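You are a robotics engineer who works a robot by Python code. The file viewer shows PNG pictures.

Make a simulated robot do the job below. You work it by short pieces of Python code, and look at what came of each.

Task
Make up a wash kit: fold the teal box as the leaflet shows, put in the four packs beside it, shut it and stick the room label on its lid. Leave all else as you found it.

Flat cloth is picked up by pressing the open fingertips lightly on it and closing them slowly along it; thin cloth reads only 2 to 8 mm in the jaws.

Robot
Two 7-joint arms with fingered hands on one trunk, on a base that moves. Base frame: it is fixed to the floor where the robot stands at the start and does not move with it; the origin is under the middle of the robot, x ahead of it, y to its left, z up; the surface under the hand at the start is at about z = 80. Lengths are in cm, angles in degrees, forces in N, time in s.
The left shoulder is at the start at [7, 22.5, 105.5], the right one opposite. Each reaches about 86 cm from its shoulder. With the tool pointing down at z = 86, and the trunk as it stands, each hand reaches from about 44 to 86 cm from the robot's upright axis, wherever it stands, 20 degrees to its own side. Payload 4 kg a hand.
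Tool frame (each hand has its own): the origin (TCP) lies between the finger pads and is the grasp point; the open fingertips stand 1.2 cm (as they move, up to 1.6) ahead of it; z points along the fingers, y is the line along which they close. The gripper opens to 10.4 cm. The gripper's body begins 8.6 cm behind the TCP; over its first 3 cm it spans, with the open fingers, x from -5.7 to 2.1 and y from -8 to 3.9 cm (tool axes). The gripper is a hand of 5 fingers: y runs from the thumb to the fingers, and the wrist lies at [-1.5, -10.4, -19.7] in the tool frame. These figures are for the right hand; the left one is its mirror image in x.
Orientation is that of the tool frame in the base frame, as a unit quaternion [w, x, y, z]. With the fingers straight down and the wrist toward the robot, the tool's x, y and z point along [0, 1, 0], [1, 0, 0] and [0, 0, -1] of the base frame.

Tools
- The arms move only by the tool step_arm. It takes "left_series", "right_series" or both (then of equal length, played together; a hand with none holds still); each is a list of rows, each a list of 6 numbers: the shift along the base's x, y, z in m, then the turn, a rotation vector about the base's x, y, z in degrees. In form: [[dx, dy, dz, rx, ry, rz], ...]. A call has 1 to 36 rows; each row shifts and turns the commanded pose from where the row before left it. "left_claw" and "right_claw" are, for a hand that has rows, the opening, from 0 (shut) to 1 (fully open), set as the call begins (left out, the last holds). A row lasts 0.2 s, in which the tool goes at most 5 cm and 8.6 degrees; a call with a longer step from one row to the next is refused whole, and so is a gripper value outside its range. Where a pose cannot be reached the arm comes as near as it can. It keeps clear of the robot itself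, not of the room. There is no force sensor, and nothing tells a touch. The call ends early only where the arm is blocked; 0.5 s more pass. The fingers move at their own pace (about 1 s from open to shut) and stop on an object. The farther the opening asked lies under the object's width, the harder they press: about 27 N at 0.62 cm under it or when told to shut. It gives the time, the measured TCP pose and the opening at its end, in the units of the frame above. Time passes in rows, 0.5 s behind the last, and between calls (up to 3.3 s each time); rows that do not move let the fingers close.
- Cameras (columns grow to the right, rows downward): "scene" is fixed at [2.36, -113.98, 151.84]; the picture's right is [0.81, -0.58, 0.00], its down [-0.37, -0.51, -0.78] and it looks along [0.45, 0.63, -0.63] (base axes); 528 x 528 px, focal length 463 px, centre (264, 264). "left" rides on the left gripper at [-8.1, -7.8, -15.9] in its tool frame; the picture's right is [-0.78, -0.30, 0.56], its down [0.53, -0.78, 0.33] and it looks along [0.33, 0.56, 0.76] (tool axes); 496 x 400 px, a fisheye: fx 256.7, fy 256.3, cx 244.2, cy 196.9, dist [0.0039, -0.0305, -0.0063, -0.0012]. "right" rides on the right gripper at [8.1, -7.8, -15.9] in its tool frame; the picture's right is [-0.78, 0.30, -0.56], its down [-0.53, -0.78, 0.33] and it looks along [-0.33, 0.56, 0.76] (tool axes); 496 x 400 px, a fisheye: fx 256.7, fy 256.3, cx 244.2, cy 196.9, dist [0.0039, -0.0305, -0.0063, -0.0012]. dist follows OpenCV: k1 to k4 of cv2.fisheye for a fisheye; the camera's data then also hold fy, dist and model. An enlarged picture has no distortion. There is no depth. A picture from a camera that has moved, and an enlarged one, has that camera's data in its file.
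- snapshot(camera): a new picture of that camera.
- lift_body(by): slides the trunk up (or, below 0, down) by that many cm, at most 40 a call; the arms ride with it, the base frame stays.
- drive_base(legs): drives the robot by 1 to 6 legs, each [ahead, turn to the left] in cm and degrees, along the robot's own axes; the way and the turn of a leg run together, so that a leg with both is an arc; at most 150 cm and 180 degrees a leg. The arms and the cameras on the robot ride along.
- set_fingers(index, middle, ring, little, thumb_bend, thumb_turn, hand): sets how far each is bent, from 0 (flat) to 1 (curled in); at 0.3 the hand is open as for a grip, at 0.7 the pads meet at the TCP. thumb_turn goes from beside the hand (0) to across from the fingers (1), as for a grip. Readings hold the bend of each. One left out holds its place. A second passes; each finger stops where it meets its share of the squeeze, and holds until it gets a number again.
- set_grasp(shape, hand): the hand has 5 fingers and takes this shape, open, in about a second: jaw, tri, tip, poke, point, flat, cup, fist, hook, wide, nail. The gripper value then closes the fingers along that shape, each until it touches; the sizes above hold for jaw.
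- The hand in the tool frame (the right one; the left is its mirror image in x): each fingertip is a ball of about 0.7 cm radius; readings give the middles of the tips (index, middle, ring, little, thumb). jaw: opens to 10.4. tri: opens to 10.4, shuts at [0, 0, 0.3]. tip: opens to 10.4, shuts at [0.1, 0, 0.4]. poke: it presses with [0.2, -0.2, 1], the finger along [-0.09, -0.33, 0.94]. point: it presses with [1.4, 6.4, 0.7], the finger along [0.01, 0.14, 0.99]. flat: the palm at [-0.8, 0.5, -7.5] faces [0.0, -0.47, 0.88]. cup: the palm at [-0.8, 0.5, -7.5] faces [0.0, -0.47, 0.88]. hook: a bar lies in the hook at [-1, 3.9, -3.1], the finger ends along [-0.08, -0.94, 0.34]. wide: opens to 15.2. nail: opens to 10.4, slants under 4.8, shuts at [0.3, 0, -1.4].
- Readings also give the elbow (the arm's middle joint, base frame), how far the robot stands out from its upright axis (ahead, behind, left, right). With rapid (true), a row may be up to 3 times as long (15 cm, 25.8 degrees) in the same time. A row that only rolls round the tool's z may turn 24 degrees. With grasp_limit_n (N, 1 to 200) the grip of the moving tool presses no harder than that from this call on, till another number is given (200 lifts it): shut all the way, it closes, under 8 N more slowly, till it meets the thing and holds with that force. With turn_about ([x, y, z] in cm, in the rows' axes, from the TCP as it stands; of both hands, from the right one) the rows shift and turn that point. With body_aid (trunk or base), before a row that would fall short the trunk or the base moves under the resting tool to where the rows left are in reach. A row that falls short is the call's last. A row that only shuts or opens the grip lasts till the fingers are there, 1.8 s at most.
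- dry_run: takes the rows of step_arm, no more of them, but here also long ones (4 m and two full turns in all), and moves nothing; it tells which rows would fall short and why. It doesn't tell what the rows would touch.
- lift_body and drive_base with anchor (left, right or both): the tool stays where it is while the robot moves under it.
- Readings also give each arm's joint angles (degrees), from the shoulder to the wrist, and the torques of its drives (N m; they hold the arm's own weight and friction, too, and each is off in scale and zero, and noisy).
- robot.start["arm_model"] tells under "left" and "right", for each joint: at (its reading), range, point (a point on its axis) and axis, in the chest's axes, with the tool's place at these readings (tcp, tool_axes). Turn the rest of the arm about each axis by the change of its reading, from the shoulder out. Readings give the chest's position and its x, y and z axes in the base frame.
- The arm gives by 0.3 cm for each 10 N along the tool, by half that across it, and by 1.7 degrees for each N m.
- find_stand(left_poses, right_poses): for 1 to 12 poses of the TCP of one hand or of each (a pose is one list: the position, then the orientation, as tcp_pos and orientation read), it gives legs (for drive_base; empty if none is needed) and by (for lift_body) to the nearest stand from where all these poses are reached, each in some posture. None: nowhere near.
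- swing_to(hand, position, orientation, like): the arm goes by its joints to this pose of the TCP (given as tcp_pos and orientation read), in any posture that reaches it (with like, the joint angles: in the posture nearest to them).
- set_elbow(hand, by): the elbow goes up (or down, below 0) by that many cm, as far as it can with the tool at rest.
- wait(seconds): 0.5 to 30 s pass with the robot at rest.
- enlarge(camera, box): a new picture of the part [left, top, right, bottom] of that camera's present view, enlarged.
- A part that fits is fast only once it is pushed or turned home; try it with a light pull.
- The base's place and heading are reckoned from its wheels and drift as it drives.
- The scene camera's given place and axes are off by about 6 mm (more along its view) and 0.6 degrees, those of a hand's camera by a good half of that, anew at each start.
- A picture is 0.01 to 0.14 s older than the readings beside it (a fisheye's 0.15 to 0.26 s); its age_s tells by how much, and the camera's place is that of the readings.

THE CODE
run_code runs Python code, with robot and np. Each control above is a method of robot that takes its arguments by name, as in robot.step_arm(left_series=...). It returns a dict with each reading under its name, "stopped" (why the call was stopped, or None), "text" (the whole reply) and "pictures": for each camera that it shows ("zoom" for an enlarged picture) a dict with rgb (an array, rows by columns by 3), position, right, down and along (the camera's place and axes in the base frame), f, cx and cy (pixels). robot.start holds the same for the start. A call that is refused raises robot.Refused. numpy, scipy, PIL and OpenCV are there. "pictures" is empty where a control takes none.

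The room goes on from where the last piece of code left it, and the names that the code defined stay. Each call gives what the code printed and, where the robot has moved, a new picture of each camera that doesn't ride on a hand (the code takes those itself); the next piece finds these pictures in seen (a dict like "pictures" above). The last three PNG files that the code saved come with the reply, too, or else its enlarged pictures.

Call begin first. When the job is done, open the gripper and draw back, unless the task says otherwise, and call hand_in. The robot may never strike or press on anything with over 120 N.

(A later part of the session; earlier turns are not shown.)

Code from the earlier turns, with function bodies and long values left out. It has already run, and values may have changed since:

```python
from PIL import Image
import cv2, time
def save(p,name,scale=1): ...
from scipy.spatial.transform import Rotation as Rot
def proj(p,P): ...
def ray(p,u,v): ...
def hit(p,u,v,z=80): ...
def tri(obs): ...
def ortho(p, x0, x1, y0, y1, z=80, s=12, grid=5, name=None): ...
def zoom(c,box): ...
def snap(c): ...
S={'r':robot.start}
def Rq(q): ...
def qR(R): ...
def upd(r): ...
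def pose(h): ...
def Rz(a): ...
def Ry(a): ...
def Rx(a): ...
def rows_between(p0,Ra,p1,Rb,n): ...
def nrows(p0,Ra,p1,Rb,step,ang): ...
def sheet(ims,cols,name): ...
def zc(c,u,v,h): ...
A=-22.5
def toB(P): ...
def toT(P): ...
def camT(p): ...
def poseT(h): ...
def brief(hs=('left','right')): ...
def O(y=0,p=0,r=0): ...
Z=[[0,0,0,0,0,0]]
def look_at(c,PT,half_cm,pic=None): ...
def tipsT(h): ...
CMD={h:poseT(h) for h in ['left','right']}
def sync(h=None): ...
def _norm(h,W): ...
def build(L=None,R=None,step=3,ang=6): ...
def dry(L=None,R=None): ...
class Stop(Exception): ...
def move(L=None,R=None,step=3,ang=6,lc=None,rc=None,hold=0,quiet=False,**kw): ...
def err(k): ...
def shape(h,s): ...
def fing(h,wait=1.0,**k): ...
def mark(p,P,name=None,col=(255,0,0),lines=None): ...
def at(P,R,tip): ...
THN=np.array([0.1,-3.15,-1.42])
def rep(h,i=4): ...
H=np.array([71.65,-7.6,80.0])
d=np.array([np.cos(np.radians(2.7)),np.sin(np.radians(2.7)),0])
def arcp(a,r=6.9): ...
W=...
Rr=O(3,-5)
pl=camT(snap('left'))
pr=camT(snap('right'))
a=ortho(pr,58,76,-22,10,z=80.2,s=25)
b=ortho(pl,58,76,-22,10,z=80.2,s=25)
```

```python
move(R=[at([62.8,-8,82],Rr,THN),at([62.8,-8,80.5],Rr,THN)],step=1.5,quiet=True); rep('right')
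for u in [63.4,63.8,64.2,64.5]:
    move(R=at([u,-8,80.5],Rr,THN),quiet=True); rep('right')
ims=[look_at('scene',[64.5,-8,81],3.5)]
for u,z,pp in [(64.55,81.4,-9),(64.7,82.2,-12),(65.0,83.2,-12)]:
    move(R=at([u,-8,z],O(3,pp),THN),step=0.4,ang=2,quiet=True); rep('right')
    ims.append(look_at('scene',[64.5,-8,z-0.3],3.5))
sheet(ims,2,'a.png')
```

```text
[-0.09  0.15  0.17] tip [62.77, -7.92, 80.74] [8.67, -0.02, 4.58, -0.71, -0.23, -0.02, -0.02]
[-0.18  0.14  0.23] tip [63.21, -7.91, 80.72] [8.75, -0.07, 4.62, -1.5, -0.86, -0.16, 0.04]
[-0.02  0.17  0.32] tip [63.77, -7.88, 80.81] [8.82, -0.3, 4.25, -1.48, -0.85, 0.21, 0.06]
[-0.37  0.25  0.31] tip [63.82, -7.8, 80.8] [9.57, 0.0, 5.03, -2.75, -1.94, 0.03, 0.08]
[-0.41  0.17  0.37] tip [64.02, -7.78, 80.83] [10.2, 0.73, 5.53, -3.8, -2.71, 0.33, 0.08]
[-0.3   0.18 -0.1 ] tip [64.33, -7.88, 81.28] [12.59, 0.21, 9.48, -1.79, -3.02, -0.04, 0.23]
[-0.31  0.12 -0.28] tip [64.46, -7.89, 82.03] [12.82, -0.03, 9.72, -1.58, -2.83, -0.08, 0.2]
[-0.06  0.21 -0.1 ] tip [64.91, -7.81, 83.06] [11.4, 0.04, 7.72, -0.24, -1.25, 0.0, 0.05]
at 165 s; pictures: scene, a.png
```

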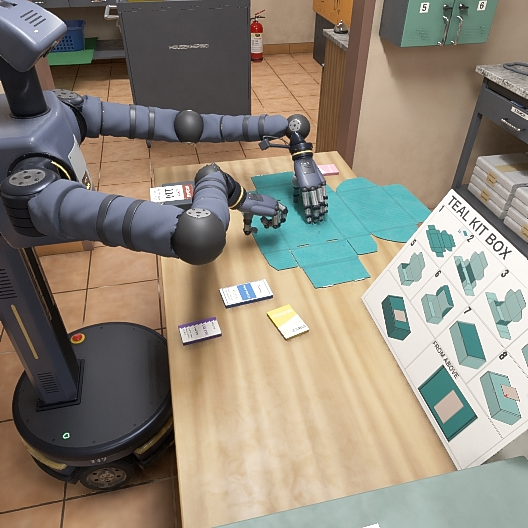

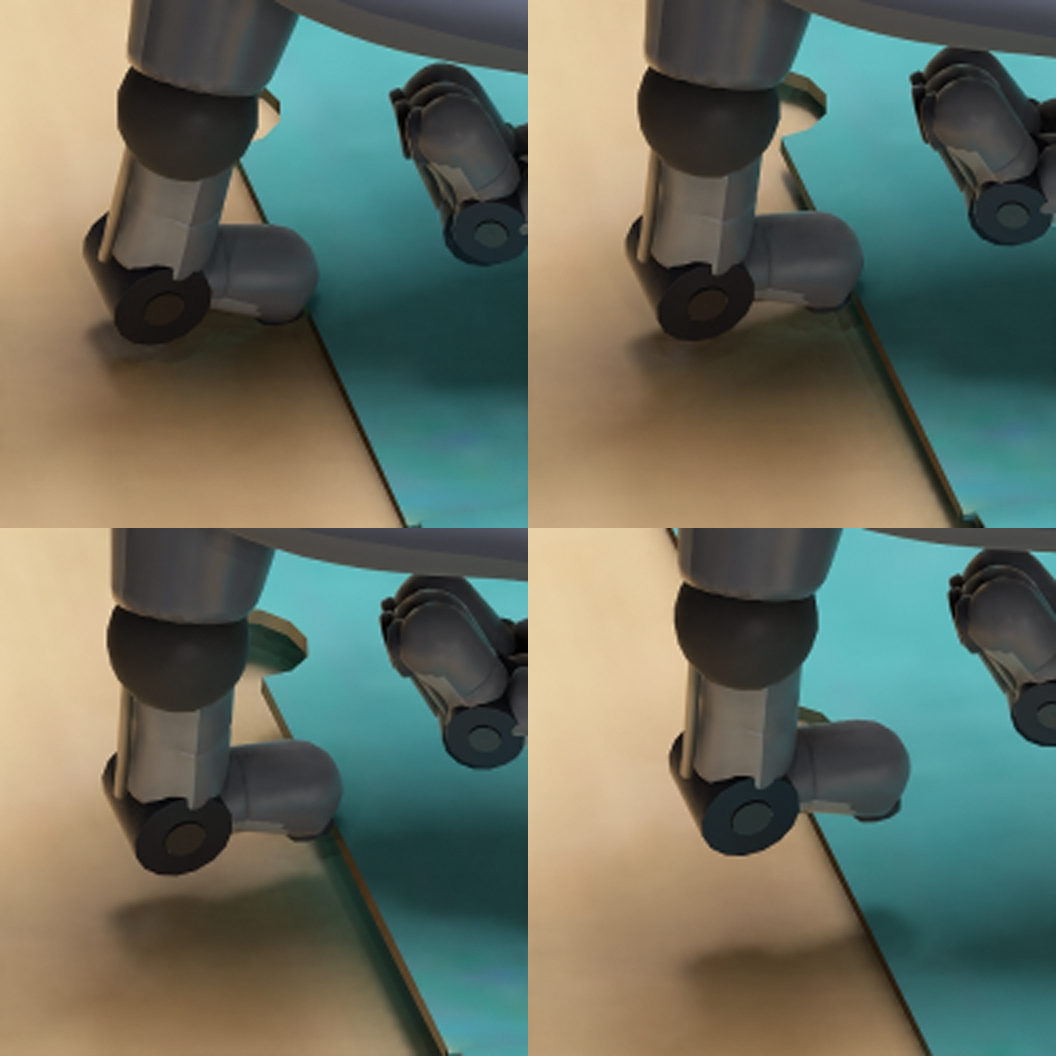

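```python
move(R=([60,-25,95],O(0)),L=([78,12,92],O(-70)),quiet=True)
move(L=([62,25,98],O(0)),quiet=True)
def tealmask(rgb):
    a=np.asarray(rgb).astype(float); return (a[...,1]-a[...,0]>25)&(a[...,2]-a[...,0]>25)
def find_slot(p,P,name=None):
    im=np.array(ortho(p,P[0]-3,P[0]+3,P[1]-1.6,P[1]+1.6,z=80.2,s=40,grid=0))
    m=(~tealmask(im)).astype(np.uint8); n,lab,st,ce=cv2.connectedComponentsWithStats(m)
    for i in range(1,n):
        x,y,w,h,ar=st[i]
        if x>0 and y>0 and x+w<im.shape[1] and y+h<im.shape[0] and 100<h<145 and 10<w<40 and ar>1200:
            return np.array([P[0]+3-(ce[i][1]+.5)/40,P[1]+1.6-(ce[i][0]+.5)/40,80.2])
    return None
SL=[np.array([74.8,9.5,80.2]),np.array([83,10.1,80.2]),np.array([76.3,-13.7,80.2]),np.array([84.5,-13.2,80.2])]
OBS=[]
def collect(c):
    pic=None if c=='scene' else snap(c); out=[]
    for k,P in enumerate(SL):
        if pic is not None:
            uv=proj(pic,toB(P))[0]
            if not(25<uv[0]<471 and 20<uv[1]<380): continue
        z=look_at(c,P,3.5,pic); X=find_slot(z,P)
        if X is not None:
            base=camT(pic) if pic is not None else camT(robot.start['pictures']['scene'])
            OBS.append((c,k,base['position'].copy(),np.array([base['right'],base['down'],base['along']]),(X-z['position'])/np.linalg.norm(X-z['position']))); out.append((k,np.round(X[:2],2).tolist()))
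    print(c,out)
for c in ['scene','left','right']: collect(c)
```

```text
scene [(1, [83.42, 9.79]), (2, [77.0, -13.49]), (3, [85.05, -13.0])]
left [(0, [74.87, 9.91]), (1, [82.99, 10.65]), (2, [76.93, -13.07]), (3, [85.12, -12.34])]
right [(0, [74.88, 9.16]), (1, [82.87, 9.73]), (2, [76.57, -13.47]), (3, [84.55, -12.88])]
at 172 s; pictures: scene, 231_zoom.png, 232_zoom.png, 233_zoom.png
```

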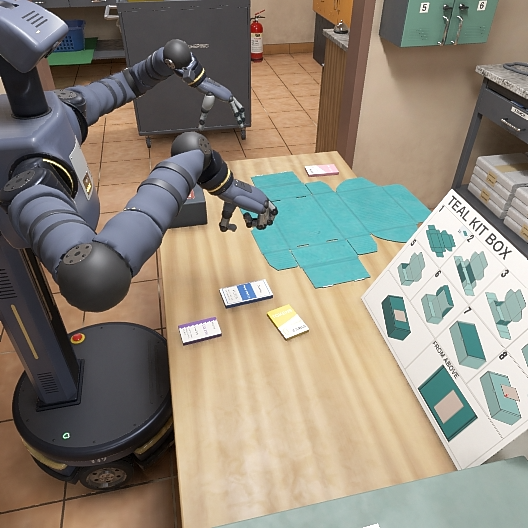

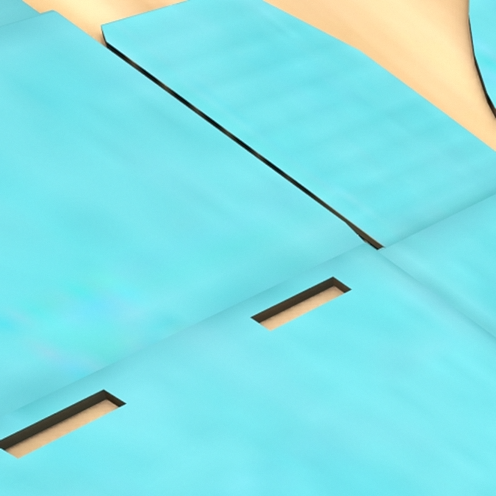

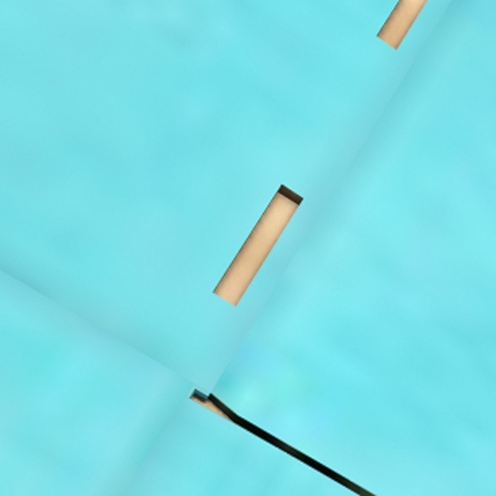

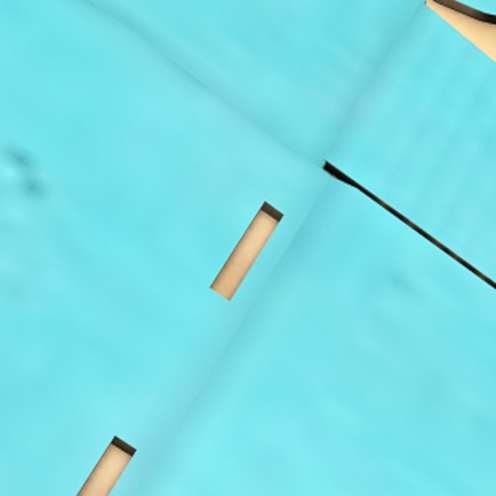

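```python
def tiny(): Image.new('RGB',(8,8)).save('t.png')
PS=[([70,22,92],(-30,0,0)),([78,18,90],(-70,0,0)),([84,16,96],(-90,0,0)),([72,16,100],(-20,15,0)),([66,18,90],(0,-15,0)),([70,24,94],(-40,0,-15)),([62,16,104],(10,0,0))]
for P,e in PS:
    move(L=(P,O(*e)),R=([P[0],-P[1]-5,P[2]],O(-e[0],e[1],-e[2])),quiet=True,hold=1,step=4,ang=8)
    collect('left'); collect('right')
collect('scene')
from scipy.optimize import least_squares
names=['left','right','scene']
def resid(x):
    pts=x[18:].reshape(4,3); out=[]
    for c,k,pos,M,d in OBS:
        i=names.index(c)*6; dc=M@d
        pos2=pos+M.T@x[i:i+3]; d2=M.T@Rot.from_rotvec(np.radians(x[i+3:i+6])).apply(dc)
        out+=list(np.cross(pts[k]-pos2,d2)/(0.12 if c!='scene' else 0.06))
    pri=np.array([.3]*3+[.3]*3+[.3]*3+[.3]*3+[.8]*3+[.6]*3)
    out+=list(x[:18]/pri); out+=list((pts[:,2]-pts[:,2].mean())/0.01)
    return np.array(out)
sol=least_squares(resid,np.r_[np.zeros(18),np.array(SL).ravel()]); x=sol.x
print(np.round(x[:18].reshape(3,6),2)); print(np.round(x[18:].reshape(4,3),2)); print(np.sqrt(np.mean(resid(x)[:-22]**2)))
tiny()
```

```text
left [(0, [74.92, 9.47]), (1, [83.05, 10.11]), (2, [76.72, -13.49]), (3, [84.88, -12.86])]
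right [(0, [75.1, 9.05]), (1, [83.04, 9.59]), (2, [76.73, -13.43]), (3, [84.68, -12.88])]
left [(0, [75.01, 9.0]), (1, [83.28, 9.48]), (2, [76.5, -14.6]), (3, [84.84, -14.12])]
right [(0, [74.96, 9.1]), (1, [82.94, 9.67]), (2, [76.63, -13.47]), (3, [84.63, -12.89])]
left [(0, [74.9, 9.45]), (1, [83.09, 10.08]), (2, [76.69, -13.7]), (3, [84.89, -13.07])]
right [(0, [74.76, 9.06]), (1, [82.73, 9.64]), (2, [76.49, -13.46]), (3, [84.47, -12.87])]
left [(0, [74.73, 9.44]), (1, [82.9, 10.03])]
right [(2, [76.42, -13.4]), (3, [84.45, -12.79])]
left [(0, [75.04, 9.56]), (1, [83.21, 10.19])]
right []
left [(0, [75.04, 9.44]), (1, [83.27, 10.05]), (2, [76.76, -13.6])]
right [(2, [76.41, -13.72]), (3, [84.4, -13.17])]
left [(0, [74.99, 9.38]), (1, [83.12, 9.99])]
right []
scene [(0, [75.38, 9.31]), (1, [83.42, 9.79]), (2, [77.0, -13.49]), (3, [85.05, -13.0])]
[[-0.06  0.16  0.39 -0.15  0.49 -0.21]
 [-0.07 -0.03 -0.25  0.35 -0.07 -0.29]
 [-0.05 -0.05  0.17  0.02 -0.22 -0.55]]
[[ 74.67   9.58  80.26]
 [ 82.71  10.22  80.26]
 [ 76.5  -13.16  80.26]
 [ 84.57 -12.51  80.26]]
1.1283613550391882
at 184 s; pictures: scene, t.png
```

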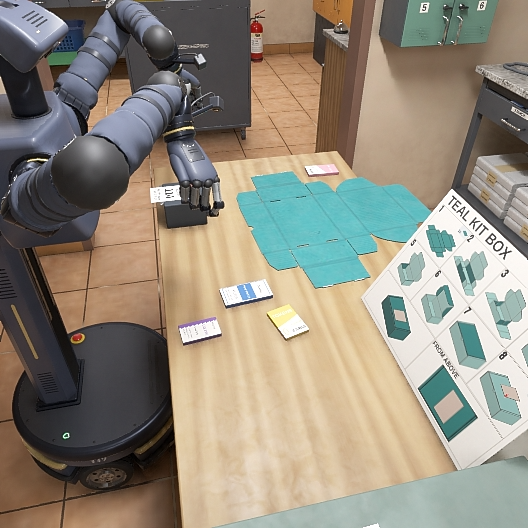

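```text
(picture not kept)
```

```python
err('left'); err('right'); print(CMD['left'][0],CMD['right'][0]); print(S['r']['text'][-900:])
rr=resid(x)[:-22].reshape(-1,3); print(np.round(np.linalg.norm(rr,axis=1),1))
tiny()
```

```text
L [ 52.39  20.39 103.61] ypr [52.7  3.9  4.2] err [-9.61  4.39 -0.39] [ 1.6  5.7 42.5] j [137, 42, -103, 125, 105, -111, 125] elb [39, 43, 124]
R [ 50.09 -26.1  102.36] ypr [-62.9   4.6  -6.2] err [-11.91  -5.1   -1.64] [ -2.4   7.7 -52.6] j [141, 50, -110, 128, -74, 114, -52] elb [35, -47, 123]
[ 62.  16. 104.] [ 62. -21. 104.]
.05]
left_elbow: [52.39, 24.96, 124.17]
right_tcp_pos: [36.29, -43.28, 102.36]
right_orientation: [-0.038, 0.997, 0.042, -0.056]
right_grip_width: 4.78
right_shape: nail
right_bend: [0.6, 0.93, 0.95, 0.96, 0.39, 1.0]
right_fingertips: [[0.16, 3.19, -1.39], [-0.93, -0.38, -4.68], [-2.56, -0.65, -5.5], [-3.61, -0.77, -6.12], [0.07, -3.2, -1.36]]
right_joint angles: [140.8, 50.3, -109.9, 128.4, -73.5, 114.0, -51.9]
right_joint torques: [6.49, -3.85, 5.27, -3.69, -0.47, 0.49, 0.11]
right_elbow: [14.76, -56.47, 122.87]
left joints allow a turn about the tool's z of: [270.0, -80.0]
right joints allow a turn about the tool's z of: [230.0, -100.0]
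trunk travel left (down, up): [-55.3, 38.7]
robot x, y, heading: [12.54, -5.18, -22.6]
stands out: [43.7, 27.0, 50.2, 53.9]
chest position: [12.65, -5.32, 105.8]
chest axes: [[0.9231, -0.3846, -0.0002], [0.3846, 0.9231, 0.0001], [0.0001, -0.0001, 1.0]]
[0.1 0.2 0.2 3.6 4.6 3.4 4.3 0.5 0.5 0.8 0.7 0.9 1.3 1.3 1.5 1.5 1.2 0.8
 0.4 2.6 3.5 5.7 6.2 0.3 0.2 0.2 0.2 0.9 1.  0.2 0.6 1.4 1.4 1.  1.  1.8
 1.5 1.  1.1 0.5 0.5 0.4 0.7 0.6 1.  1.2 2.3 2.5 0.2 0.1 0.2 0.2]
at 184 s; pictures: t.png
```

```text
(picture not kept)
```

```python
STD=set(k for k in robot.start.keys())
def extra(r):
    out=[]
    for l in r['text'].split('\n'):
        k=l.split(':')[0]
        if k not in STD and 'allow a turn' not in l and l.strip(): out.append(l)
    return out
def move(L=None,R=None,step=3,ang=6,lc=None,rc=None,hold=0,quiet=False,tol=2.0,**kw):
    rows,poses=build(L,R,step,ang)
    for k in rows: rows[k]+=Z*hold; poses[k]+=[poses[k][-1]]*hold
    n=len(next(iter(rows.values())))
    for i in range(0,n,36):
        a={k+'_series':v[i:i+36] for k,v in rows.items()}
        if lc is not None and i==0: a['left_claw']=lc
        if rc is not None and i==0: a['right_claw']=rc
        r=upd(robot.step_arm(**a,**kw)); ex=extra(r)
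        if ex: print('NOTE',ex)
        bad=bool(r.get('stopped')) or any('short' in l for l in ex)
        for k in rows:
            CMD[k]=poses[k][min(i+36,n)-1]; p,Rr=poseT(k)
            if np.linalg.norm(p-CMD[k][0])>tol or np.degrees((Rr*CMD[k][1].inv()).magnitude())>5: bad=True
        if bad:
            for k in rows: err(k); sync(k)
            raise Stop('move did not arrive')
    if not quiet:
        for k in rows: err(k)
    return r
sync()
sol=least_squares(resid,np.r_[np.zeros(18),np.array(SL).ravel()],loss='cauchy',f_scale=1.5); x=sol.x
print(np.round(x[:18].reshape(3,6),2)); print(np.round(x[18:].reshape(4,3),2)); print(np.round(np.linalg.norm(resid(x)[:-22].reshape(-1,3),axis=1),1))
move(L=([62,20,102],O(0)),R=([62,-25,102],O(0)),hold=2)
sheet([look_at('scene',[48,7,85],12),camT(snap('left'))],2,'a.png')
```

```text
[[ 0.07  0.06  0.22 -0.08  0.08 -0.06]
 [-0.   -0.06 -0.28  0.19 -0.03 -0.16]
 [-0.18 -0.02 -0.01  0.01 -0.11 -0.47]]
[[ 74.82   9.54  80.2 ]
 [ 82.9   10.16  80.2 ]
 [ 76.61 -13.23  80.21]
 [ 84.7  -12.6   80.2 ]]
[0.1 0.1 0.2 3.7 4.7 3.5 4.5 0.5 0.4 0.5 0.3 0.3 0.6 0.4 0.5 1.4 1.1 0.8
 0.4 3.3 4.3 6.7 7.3 0.2 0.  0.2 0.1 0.2 0.3 0.9 0.7 1.4 1.5 1.  1.  1.9
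 1.6 0.8 1.  0.7 0.7 0.2 0.7 0.6 1.2 1.4 1.2 1.2 0.2 0.1 0.1 0.1]
L [ 62.02  19.97 102.01] ypr [0.1 0.2 0.1] err [ 0.02 -0.03  0.01] [0.1 0.2 0.1] j [131, 55, -106, 122, 85, -78, 67] elb [36, 48, 119]
R [ 62.13 -24.86 102.09] ypr [-0.3  0.2 -0. ] err [0.13 0.14 0.09] [-0.   0.2 -0.3] j [136, 62, -111, 121, -94, 76, -121] elb [33, -51, 118]
at 187 s; pictures: scene, a.png
```

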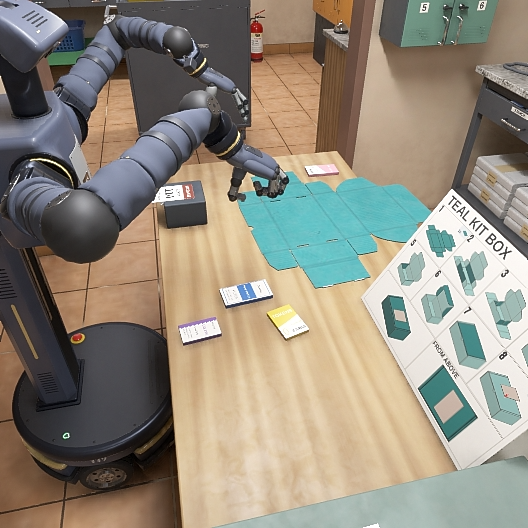

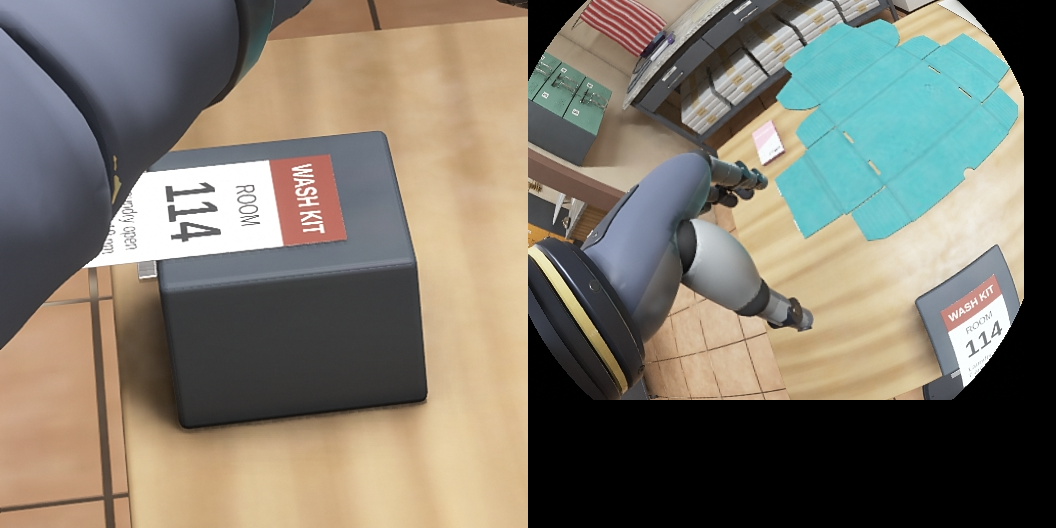

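```python
CAL={n:x[i*6:i*6+6].copy() for i,n in enumerate(names)}
def _corr(c,base):
    M=np.array([base['right'],base['down'],base['along']]); k=CAL[c]
    return M.T@k[:3], Rot.from_rotvec(M.T@np.radians(k[3:]))
def _app(p,corr):
    q=dict(p); q['position']=p['position']+corr[0]
    for k in ['right','down','along']: q[k]=corr[1].apply(p[k])
    q['corr']=corr; return q
def cam(c):
    b=camT(snap(c)); return _app(b,_corr(c,b))
_sb=camT(robot.start['pictures']['scene'])
def scn(): return _app(_sb,_corr('scene',_sb))
def look(c,P,half,pic=None):
    p=pic or (scn() if c=='scene' else cam(c)); P=np.array(P,float)
    uv=proj(p,P)[0]; h=max(half/np.linalg.norm(P-p['position'])*p['f'],12)
    W,H=(528,528) if c=='scene' else (496,400); h=min(h,H/2)
    u=min(max(uv[0],h),W-h); v=min(max(uv[1],h),H-h)
    return _app(camT(zoom(c,[round(u-h),round(v-h),round(u+h),round(v+h)])),p['corr'])
BOX={'c':np.array([79.76,-1.53,80.2]),'a':4.5}
def bp(P): return BOX['c']*[1,1,0]+[0,0,80]+Rz(BOX['a']).apply(np.array(P,float))
SLM=np.array([[-4.06,11.42,.2],[4.06,11.42,.2],[-4.06,-11.42,.2],[4.06,-11.42,.2]])
def fitbox(cs=('left','right','scene'),setit=True):
    Pm=[];Po=[]
    for c in cs:
        pic=scn() if c=='scene' else cam(c)
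        for m in SLM:
            P=bp(m); uv=proj(pic,P)[0]
            if c!='scene' and not(25<uv[0]<471 and 20<uv[1]<380): continue
            X=find_slot(look(c,P,3.5,pic),P)
            if X is not None: Pm.append(m[:2]); Po.append(X[:2])
    if len(Pm)<2: print('slots not found',Po); return
    Pm=np.array(Pm);Po=np.array(Po); a=Pm-Pm.mean(0); b=Po-Po.mean(0)
    th=np.degrees(np.arctan2((a[:,0]*b[:,1]-a[:,1]*b[:,0]).sum(),(a*b).sum()))
    c=Po.mean(0)-Rz(th).apply([*Pm.mean(0),0])[:2]
    res=Po-(c+Rz(th).apply(np.c_[Pm,np.zeros(len(Pm))])[:,:2])
    print('box',np.round(c,2),round(th,2),'n',len(Pm),'res',np.round(np.abs(res).max(),2))
    if setit: BOX['c']=np.array([*c,80.2]); BOX['a']=th
dry(L=[([79.8,-1.5,84],O(-70)),([79.8,-1.5,80.7],O(-70)),([76,-0.5,80.7],O(-74.5)),([87,-4,81],O(-80))])
move(L=[([76,4,92],O(-60)),([79.8,-1.5,84],O(-70))])
move(L=[([79.8,-1.5,80.6],None)],step=1,hold=1)
move(L=[([76,-0.5,80.6],O(-74.5))],step=0.6,hold=1)
move(L=[([76,-0.5,84],None)],step=1,hold=2)
BOX={'c':np.array([76,-0.5,80.2]),'a':0}; fitbox(); tiny()
```

```text
left hand would fall short: row 4 (row 4: the arm is stretched; short by 3.5 cm and 2.0 degrees; no clear posture reaches the last pose from here; it does with the base 10.0 cm ahead and 0.0 to the left; it does with the tool turned by [-6.0, -29.0, 0.0] degrees about the base axes; with body_aid the robot looks for a place from which the rows are in reach)
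L [79.65 -1.56 84.1 ] ypr [-70.    0.5  -0.2] err [-0.15 -0.06  0.1 ] [ 0.3  0.4 -0. ] j [89, 13, -93, 55, 111, -56, -35] elb [53, 28, 106]
L [79.8  -1.55 81.25] ypr [-69.9  -0.6   0.2] err [-0.   -0.05  0.65] [-0.5 -0.4  0.1] j [86, 13, -92, 55, 109, -53, -36] elb [53, 28, 103]
L [76.18 -0.65 81.35] ypr [-73.8  -0.9   0.5] err [ 0.18 -0.15  0.75] [-0.7 -0.7  0.7] j [88, 20, -96, 68, 110, -50, -34] elb [52, 32, 105]
L [75.85 -0.45 84.14] ypr [-74.3   0.5  -0. ] err [-0.15  0.05  0.14] [0.4 0.1 0.2] j [90, 20, -94, 68, 111, -54, -33] elb [52, 32, 106]
slots not found []
at 196 s; pictures: scene, t.png
```

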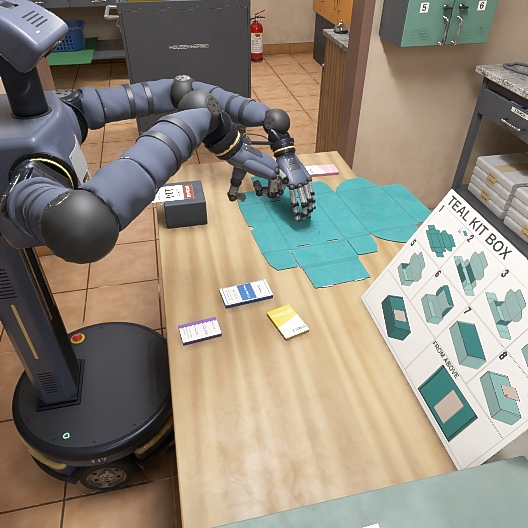

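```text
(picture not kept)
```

```python
BOX={'c':np.array([79.76,-1.53,80.2]),'a':4.5}; fitbox()
move(L=[([79,-1.5,84],O(-70))],quiet=True)
r=move(L=[([79,-1.5,81.6],None)],step=1,hold=1); print(r['left_joint torques'])
for z in [81.3,81.0,80.7]:
    r=move(L=[([79,-1.5,z],None)],step=1,hold=1,quiet=True); print(z,np.round(tipsT('left')[:,2],2),r['left_joint torques'])
t=tipsT('left')
sheet([look('left',t[4],2.5),look('left',t[0],3),look('right',t[4],2.5),look('right',t[1],3)],2,'a.png')
```

```text
box [79.81 -1.56] 4.36 n 8 res 0.16
L [78.84 -1.61 81.55] ypr [-69.9   0.1   0.1] err [-0.16 -0.11 -0.05] [ 0.1 -0.1  0.1] j [87, 14, -94, 58, 109, -53, -33] elb [53, 29, 104]
[15.32, -0.18, 9.38, -0.52, 0.34, 1.05, 0.05]
81.3 [81.17 81.   81.29 83.29 81.2 ] [15.3, -0.55, 8.97, 0.17, 0.41, 1.03, 0.07]
81.0 [81.16 81.04 81.29 83.28 81.15] [13.79, -0.22, 7.79, -0.08, 0.07, 0.61, 0.0]
80.7 [81.21 81.04 81.35 83.34 81.04] [11.74, -0.43, 5.62, -0.41, -0.3, 0.2, 0.0]
at 200 s; pictures: scene, a.png
```

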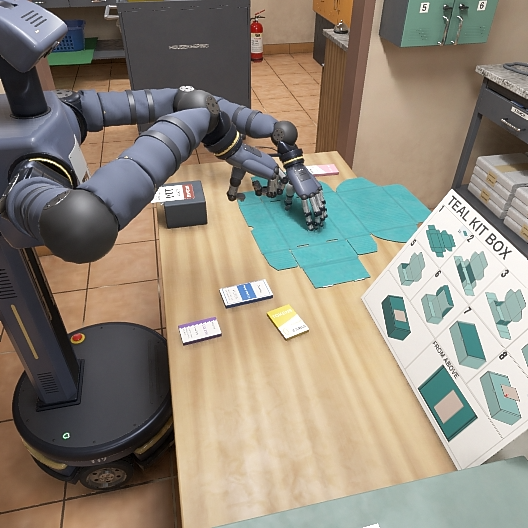

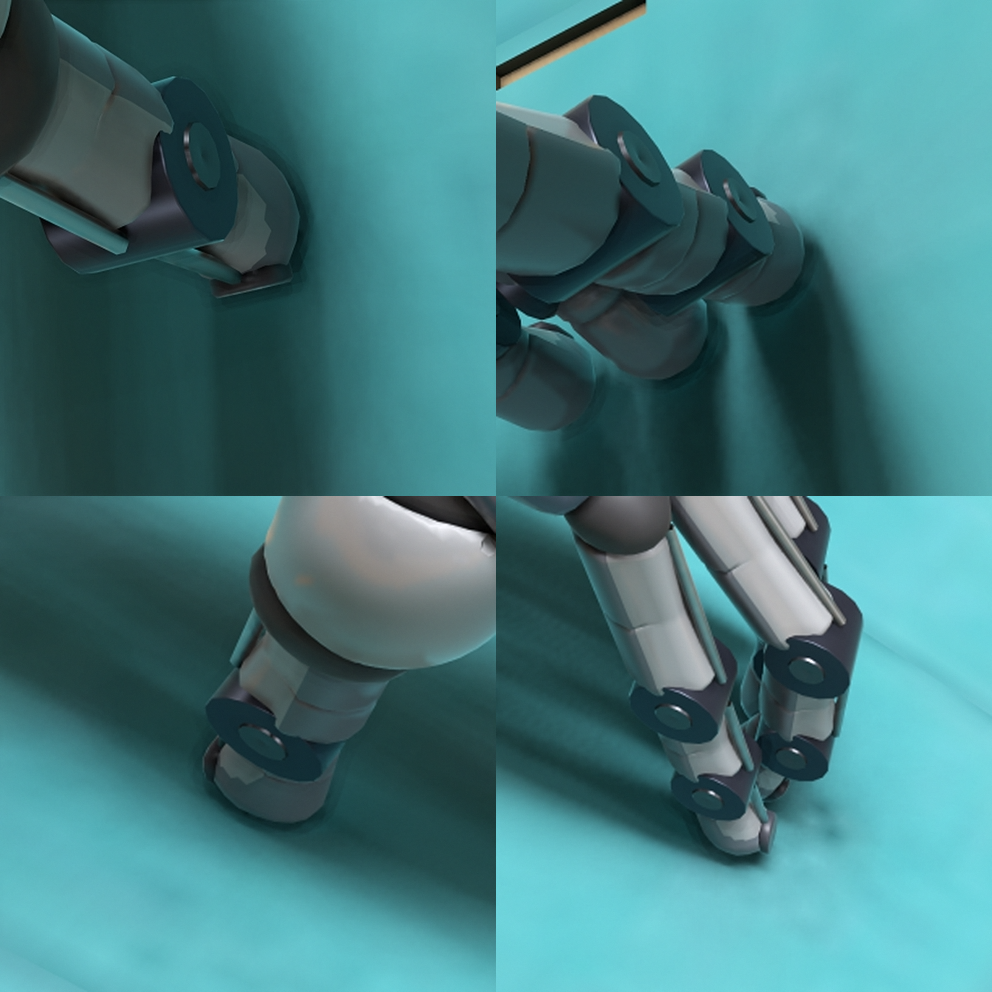

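```python
AM=robot.start['arm_model']
def fk(h,q=None,r=None):
    r=r or S['r']; m=AM[h]; q=np.array(r[h+'_joint angles'] if q is None else q)
    Rr=np.eye(3); t=np.zeros(3); pts=[]; ax=[]; Rs=[]
    for i in range(7):
        p=Rr@np.array(m['point'][i])+t; a=Rr@np.array(m['axis'][i]); pts.append(p); ax.append(a)
        Q=Rot.from_rotvec(a*np.radians(q[i]-m['at'][i])).as_matrix(); Rr=Q@Rr; t=Q@(t-p)+p; Rs.append(Rr.copy())
    tcp=Rr@np.array(m['tcp'])+t
    C=Rz(-A).as_matrix()@np.array(r['chest axes']).T; c=toT(r['chest position'])
    return np.array(pts)@C.T+c,np.array(ax)@C.T,C@tcp+c,[C@R_ for R_ in Rs]
print(fk('left')[2],poseT('left')[0],fk('right')[2],poseT('right')[0])
def tq(h): return np.array(S['r'][h+'_joint torques'])
WT=np.array([1/.3,1/.3,1/.25,1/.25,1/.08,1/.08,1/.04])
def force(h,t0,P=None):
    # force of the hand on the world at P, from the change in torques
    pts,ax,tcp,_=fk(h); P=tcp if P is None else P
    J=np.array([np.cross(ax[i],(P-pts[i])/100) for i in range(7)])
    return np.round(np.linalg.lstsq(J*WT[:,None],(tq(h)-t0)*WT,rcond=None)[0],1)
move(L=[([79,-1.5,82],None)],step=1,hold=1,quiet=True); t0=tq('left')
for P in [[79,-1.5,80.7],[78.5,-1.5,80.7],[78,-1.5,80.7],[77,-1.5,80.7],[78,-1.5,80.7],[79,-1.5,80.7],[79,-1.5,82]]:
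    move(L=[(P,None)],step=0.5,quiet=True); print(P,np.round(poseT('left')[0]-P,2),force('left',t0))
fitbox(); tiny()
```

```text
[78.83080712 -1.58670078 81.36406793] [78.94537602 -1.55746771 81.32      ] [ 61.88660458 -24.77932853 102.29855478] [ 61.92981803 -24.78730599 102.18      ]
[79, -1.5, 80.7] [-0.07 -0.07  0.64] [-0.3 -1.  -8.4]
[78.5, -1.5, 80.7] [ 0.19 -0.07  0.62] [-2.8 -1.2 -8.8]
[78, -1.5, 80.7] [0.18 0.01 0.59] [-4.8  0.1 -8.4]
[77, -1.5, 80.7] [ 0.07 -0.18  0.56] [-4.2  2.  -7.8]
[78, -1.5, 80.7] [-0.29 -0.31  0.51] [ 2.3  2.2 -9.2]
[79, -1.5, 80.7] [-0.12 -0.16  0.65] [  3.3   0.2 -10.1]
[79, -1.5, 82] [-0.07 -0.02  0.02] [ 0.6 -1.1 -1.1]
box [79.72 -1.48] 4.46 n 8 res 0.06
at 207 s; pictures: scene, t.png
```

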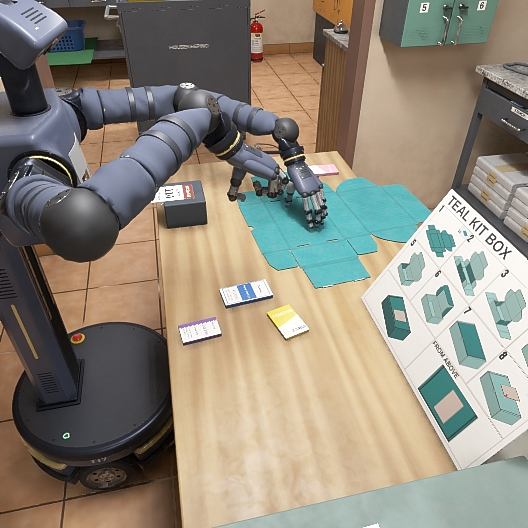

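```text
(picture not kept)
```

```python
def bo(y=0,p=0,r=0): return O(y+BOX['a'],p,r)
move(L=[([76,0,90],None)],R=([60,-25,98],None),quiet=True)
r=upd(robot.drive_base(legs=[[7,0]])); sync(); brief(); r=upd(robot.wait(seconds=0.5))
fitbox(('left','right')); fitbox(('scene',),False)
dry(L=[(bp([11,-2,6]),bo(-85)),(bp([11,-2,0.3]),bo(-85))],R=[at(bp([-16.5,-6,8]),bo(0,-5),THN),at(bp([-16.5,-6,.5]),bo(0,-5),THN),at(bp([-10,-6,15]),bo(0,-12),THN)])
tiny()
```

```text
STOPPED: stopped in leg 1: the robot was blocked (the scanner: something stands in the base's way); the commanded pose is now the measured one
L pos [78.98  0.11 90.07] ypr [-70.    0.2  -0. ] w 9.83 j [97, 21, -94, 70, 111, -57, -25] elb [55.0, 33.0, 109.0]
R pos [ 63.12 -24.94  98.01] ypr [-0.5  0.2 -0. ] w 4.78 j [133, 66, -112, 128, -99, 75, -117] elb [35.0, -52.0, 115.0]
box [79.61 -1.63] 4.37 n 8 res 0.09
box [79.73 -1.53] 4.59 n 3 res 0.03
left hand would fall short: row 1, 2, 3 (row 1: the arm is stretched; short by 3.9 cm and 3.0 degrees; no clear posture reaches the last pose from here; it does with the base 10.0 cm ahead and 0.0 to the left; it does with the tool turned by [-7.0, -29.0, 0.0] degrees about the base axes; with body_aid the robot looks for a place from which the rows are in reach)
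at 211 s; pictures: scene, t.png
```

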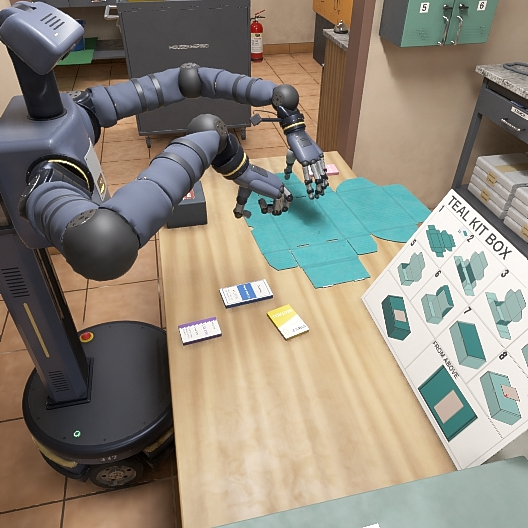

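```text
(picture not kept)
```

```python
shape('left','flat')
tp=np.array(S['r']['left_fingertips'][1]); Rl=O(-60,0)
move(L=[at([80,-2,84],Rl,tp)]); print(np.round(tipsT('left'),1))
move(L=[at([80,-2,81.6],Rl,tp)],step=1,hold=1,quiet=True); t0=tq('left')
for P in [[80,-2,80.5],[79.3,-2,80.5],[78.3,-2,80.5],[77.3,-2,80.5]]:
    move(L=[at(P,Rl,tp)],step=0.5,quiet=True); print(P,np.round(tipsT('left')[:3],2).tolist(),force('left',t0,tipsT('left')[1]))
fitbox(('left','right'),False); tiny()
```

```text
left flat [[-1.19, 9.57, -2.36], [0.98, 10.62, -1.99], [3.36, 9.76, -2.44], [5.46, 7.32, -3.31], [-4.39, 5.56, -4.7]]
L [73.67  6.7  81.9 ] ypr [-59.7  -0.2   0.2] err [-0.17 -0.   -0.11] [-0.1 -0.3  0.3] j [93, 37, -102, 94, 95, -43, -5] elb [51, 41, 107]
[[77.5 -2.3 84.5]
 [79.9 -2.  83.9]
 [81.5 -0.  84.4]
 [82.   3.2 85.3]
 [73.  -0.3 86.6]]
[80, -2, 80.5] [[77.63, -2.26, 81.41], [80.09, -1.99, 80.98], [81.59, 0.02, 81.33]] [ 1.  -0.2 -1.7]
[79.3, -2, 80.5] [[77.05, -2.25, 81.28], [79.63, -2.04, 80.84], [81.0, 0.04, 81.18]] [-1.9  1.  -2.1]
[78.3, -2, 80.5] [[76.0, -2.25, 81.35], [78.38, -1.81, 80.85], [79.96, 0.04, 81.27]] [-1.   1.5 -2.5]
[77.3, -2, 80.5] [[75.01, -2.31, 81.34], [77.41, -1.87, 80.7], [78.96, -0.02, 81.26]] [-2.5  1.7 -2.4]
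box [78.71 -1.53] 4.14 n 4 res 0.06
at 220 s; pictures: scene, t.png
```

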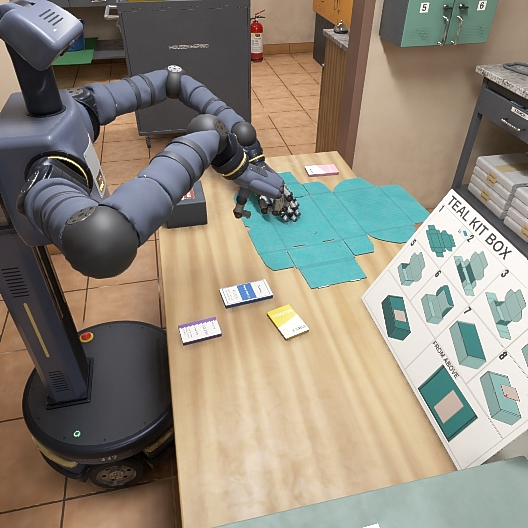

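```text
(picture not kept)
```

```python
BOX={'c':np.array([78.71,-1.53,80.2]),'a':4.14}
def drag(h,ct,at_,step=0.8):
    p,R=CMD[h]; da=at_-BOX['a']; c0=BOX['c']; c1=np.array([ct[0],ct[1],80.2])
    p1=c1+Rz(da).apply(p-c0)
    move(**{h[0].upper():(p1,Rz(da)*R)},step=step,ang=1,hold=1); BOX['c']=c1; BOX['a']=at_
move(L=[at([77.3,-2,79.7],Rl,tp)],step=0.5); print(np.round(tipsT('left')[:3],2).tolist(),force('left',t0,tipsT('left')[1]))
drag('left',[74.2,-0.8],0)
fitbox(('left','right')); tiny()
```

```text
L [71.16  6.62 78.25] ypr [-59.6  -2.    0.3] err [ 0.02 -0.09  0.54] [-1.5 -1.3  0.4] j [90, 40, -104, 100, 86, -37, 2] elb [50, 42, 105]
[[74.99, -2.32, 81.13], [77.49, -2.16, 80.69], [78.95, -0.03, 81.04]] [ 0.4 -2.  -9. ]
L [67.5   7.96 78.3 ] ypr [-63.5  -1.9   0.5] err [ 0.26 -0.    0.59] [-1.4 -1.3  0.7] j [90, 45, -104, 107, 85, -37, 0] elb [49, 44, 105]
slots not found []
at 222 s; pictures: scene, t.png
```

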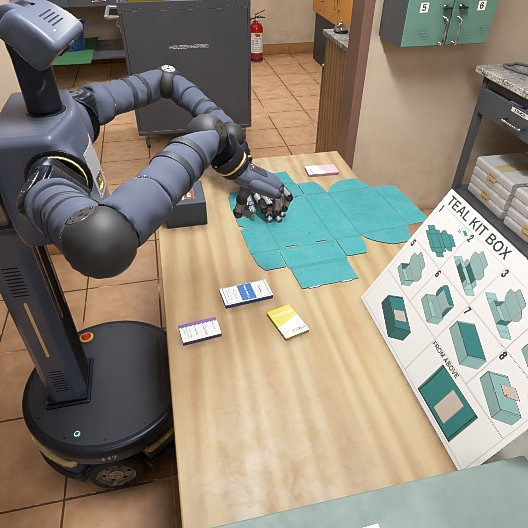

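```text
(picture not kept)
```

```python
pr=cam('right'); a=ortho(pr,55,100,-32,28,z=80.2,s=14); a.save('a.png')
```

```text
at 222 s; pictures: a.png
```

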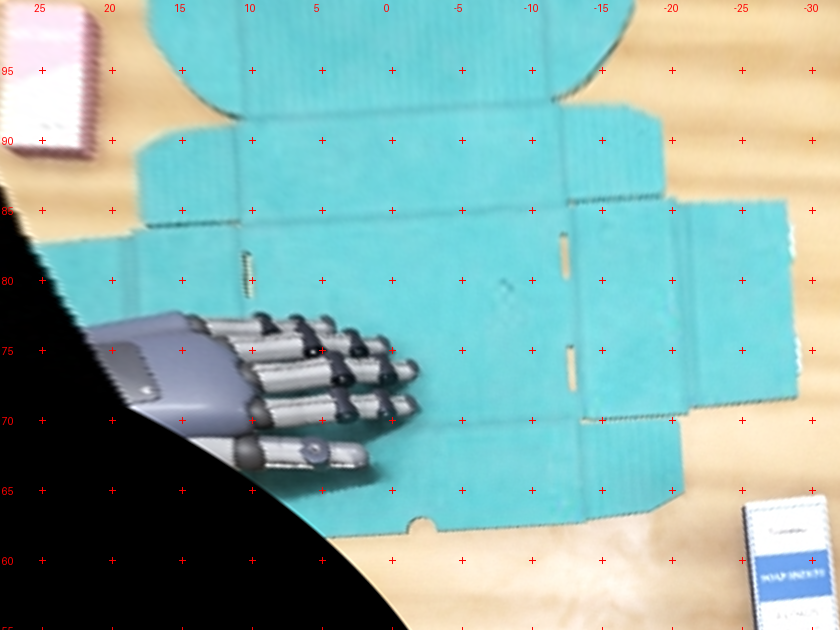

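```python
move(L=[(CMD['left'][0]+[0,0,6],None)],quiet=True)
BOX={'c':np.array([77.05,-1.3,80.2]),'a':3.3}; fitbox(('left','right'))
shape('left','nail')
IXN={'right':np.array([0.13,3.16,-1.39]),'left':np.array([-0.13,3.16,-1.39])}
THN_={'right':THN,'left':THN*[-1,1,1]}
Ra_,Rb_=O(-10,6),O(10,6)
pL=bp([8.6,22.0,0]); pR=bp([8.6,-22.5,0]); print(pL,pR)
move(L=at(pL+[0,0,6],Ra_,IXN['left']),R=at(pR+[0,0,6],Rb_,IXN['right']),lc=0.46,rc=0.46,hold=2)
move(L=at(pL+[0,0,.85],Ra_,IXN['left']),R=at(pR+[0,0,.8],Rb_,IXN['right']),step=1.5,hold=1)
print(np.round(tipsT('left')[[0,4]],2),np.round(tipsT('right')[[0,4]],2))
sheet([look('left',tipsT('left')[0],5),look('right',tipsT('right')[0],5)],2,'a.png')
```

```text
box [76.85 -1.09] 3.16 n 5 res 0.11
left nail [[-0.14, 5.82, 0.2], [0.88, -0.4, -4.63], [2.45, -0.68, -5.47], [3.66, -0.84, -6.2], [-0.02, -6.01, 0.19]]
[84.2198456 21.3489096 80.       ] [ 86.67500192 -23.08331077  80.        ]
L [81.1  22.22 85.03] ypr [-9.9  6.   0.3] err [0.1  0.17 0.08] [ 0.3 -0.1  0.1] j [101, 43, -107, 86, 80, -56, 38] elb [49, 44, 110]
R [ 83.33 -23.76  84.77] ypr [10.3  5.8 -0. ] err [-0.13  0.02 -0.18] [-0.  -0.2  0.3] j [104, 40, -114, 79, -92, 50, -148] elb [49, -43, 112]
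L [80.99 21.94 79.8 ] ypr [-10.1   6.    0.2] err [-0.02 -0.1   0.  ] [ 0.2  0.  -0.1] j [97, 42, -110, 85, 76, -50, 41] elb [49, 43, 108]
R [ 83.29 -23.65  79.68] ypr [10.3  5.8 -0. ] err [-0.17  0.14 -0.07] [-0.  -0.2  0.3] j [100, 39, -117, 78, -96, 45, -145] elb [50, -42, 110]
[[84.11 21.26 80.89]
 [77.98 22.39 81.48]] [[ 86.52 -22.9   80.74]
 [ 80.28 -24.12  81.36]]
at 230 s; pictures: scene, a.png
```

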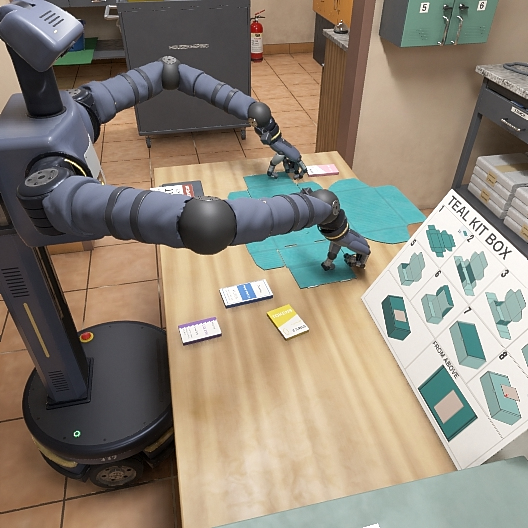

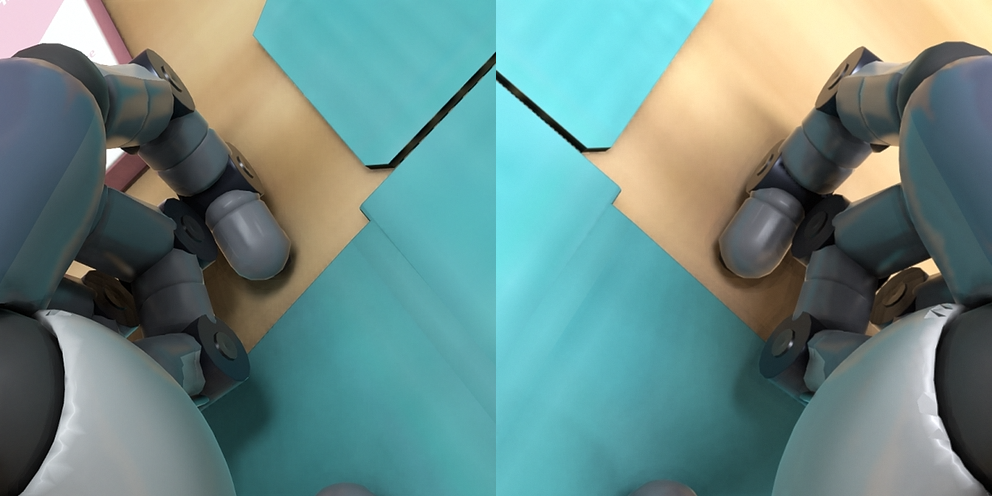

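```python
move(L=at([84.1,21.3,80.7],Ra_,IXN['left']),R=at([86.6,-23,80.7],Rb_,IXN['right']),quiet=True)
move(L=at([81.6,21.3,80.7],Ra_,IXN['left']),R=at([81.7,-23,80.7],Rb_,IXN['right']),step=0.6,hold=1)
move(L=at([82.3,21.3,86],Ra_,IXN['left']),R=at([82.4,-23,86],Rb_,IXN['right']),step=2,hold=2,quiet=True)
BOX={'c':np.array([74.0,-1.0,80.2]),'a':0}; fitbox(); tiny()
```

```text
L [78.37 21.92 79.69] ypr [-10.    5.7   0.1] err [-0.02 -0.08  0.04] [ 0.1 -0.3  0. ] j [98, 46, -110, 93, 72, -51, 46] elb [48, 45, 109]
R [ 78.33 -23.73  79.64] ypr [10.1  5.7  0. ] err [-0.15 -0.03 -0.01] [ 0.1 -0.3  0.1] j [103, 46, -119, 92, -104, 46, -135] elb [47, -45, 110]
box [73.66 -0.72] 0.36 n 5 res 0.13
at 235 s; pictures: scene, t.png
```

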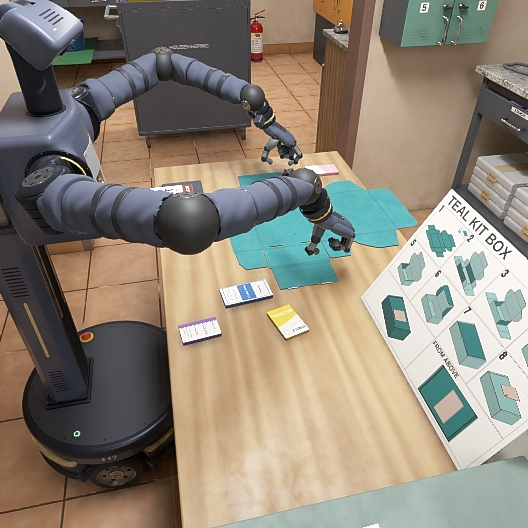

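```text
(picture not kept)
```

```python
Rr=bo(0,-5)
dry(L=[(bp([11,-2,6]),bo(-85)),(bp([11,-2,0.3]),bo(-85))],R=[at(bp([-16.5,-7,8]),Rr,THN),at(bp([-16.5,-7,.5]),Rr,THN),at(bp([-10,-7,15]),bo(0,-12),THN)])
move(L=(bp([8,10,10]),bo(-50)),R=at(bp([-10,-14,10]),Rr,THN),quiet=True)
shape('left','jaw')
move(L=(bp([10.5,-2,4]),bo(-85)),R=at(bp([-16.5,-7,5]),Rr,THN))
move(L=(bp([10.5,-2,0.0]),bo(-85)),R=at(bp([-16.5,-7,1.3]),Rr,THN),step=1.5,hold=1)
print(np.round(tipsT('left'),1)); t0=tq('right')
save(cam('right'),'a.png',2)
```

```text
every row is in reach
left jaw [[-0.6, 5.7, 0.29], [1.09, 5.83, 0.36], [2.71, 5.89, 0.03], [4.37, 5.72, -1.89], [0.03, -5.97, 0.15]]
L [84.15 -2.49 84.01] ypr [-84.5  -0.1   0. ] err [-0.02  0.17  0.01] [-0.1 -0.   0.1] j [87, 2, -86, 32, 117, -70, -61] elb [57, 22, 104]
R [60.58 -7.89 83.95] ypr [ 0.6 -5.1 -0.2] err [0.12 0.02 0.09] [-0.2 -0.2  0.2] j [109, 31, -115, 135, -131, 80, -68] elb [51, -38, 114]
L [84.16 -2.91 81.19] ypr [-84.5  -2.    0.6] err [-0.01 -0.26  1.19] [-1.9 -0.8  0.1] j [84, 2, -84, 30, 116, -67, -64] elb [56, 21, 102]
R [60.54 -7.98 80.42] ypr [ 0.5 -5.5 -0.1] err [ 0.08 -0.07  0.26] [-0.1 -0.5  0.1] j [104, 30, -119, 134, -138, 80, -66] elb [52, -38, 111]
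[[84.1 -8.7 81.1]
 [85.8 -8.6 81. ]
 [87.4 -8.5 81.4]
 [89.  -8.1 83.3]
 [83.7  3.  80.8]]
at 243 s; pictures: scene, a.png
```

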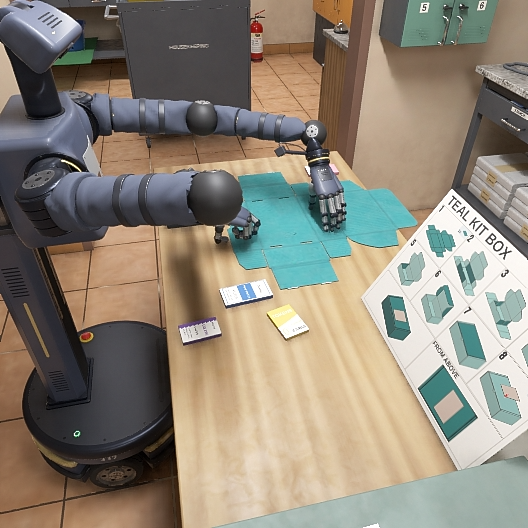

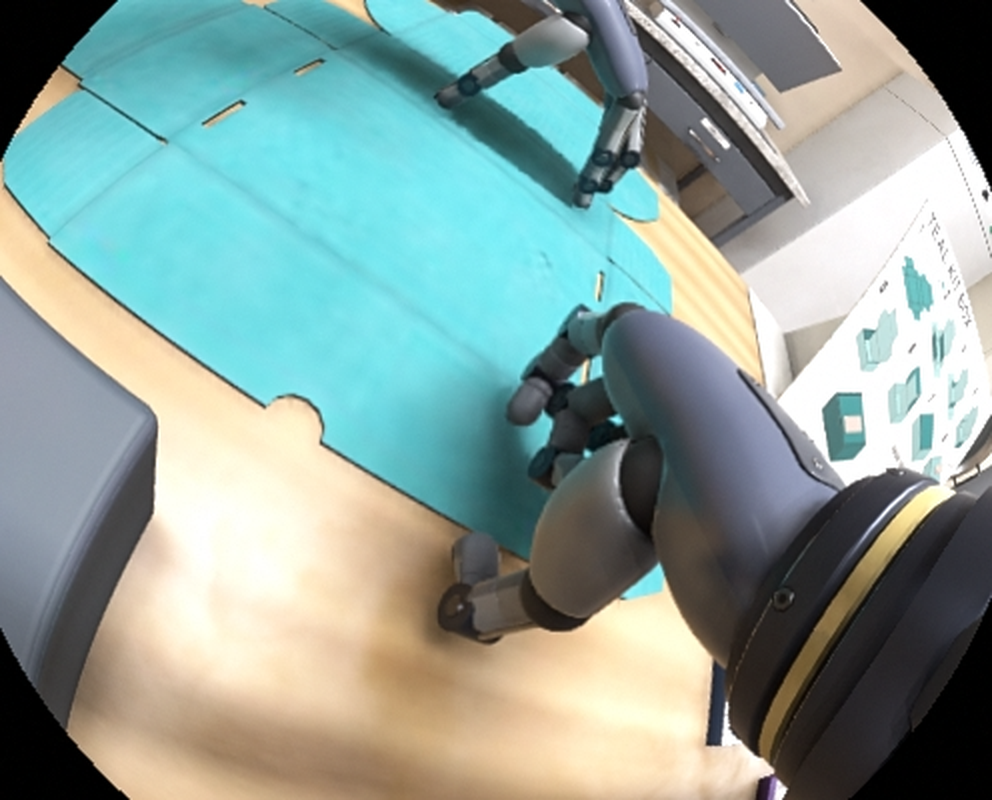

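```python
NP={'right':THN+[0,0.47,0.68],'left':THN*[-1,1,1]+[0,0.47,0.68]}
move(R=at(bp([-16,-7,-0.1]),Rr,NP['right']),step=1,quiet=True); print(force('right',t0))
move(R=at(bp([-15.1,-7,-0.1]),Rr,NP['right']),step=0.5,quiet=True); print(force('right',t0))
move(R=at(bp([-14.6,-7,-0.1]),Rr,NP['right']),step=0.5,quiet=True); F=force('right',t0); print(F)
def arcF(a,r=22.1): a=np.radians(a); return bp([7.55-r*np.cos(a),-7,0.1+r*np.sin(a)])
if F[0]>4.5:
    W=[at(arcF(a),bo(0,max(-12,-5-a)),NP['right']) for a in [1.5,4,7,10,14,18,22,26,30]]
    move(R=W,step=1.6); print(force('right',t0))
sheet([look('scene',bp([-3,-5,6]),16),cam('left'),cam('right')],2,'a.png')
```

```text
[ 0.2  0.1 -1.9]
[ 2.5  0.3 -4.3]
[ 7.6  0.6 -4.8]
R [64.41 -8.02 90.97] ypr [  0.6 -11.8   0.1] err [-0.48 -0.14 -0.01] [0.  0.2 0.3] j [116, 33, -111, 131, -128, 79, -75] elb [50, -39, 117]
[12.3  3.6 -3.6]
at 251 s; pictures: scene, a.png
```

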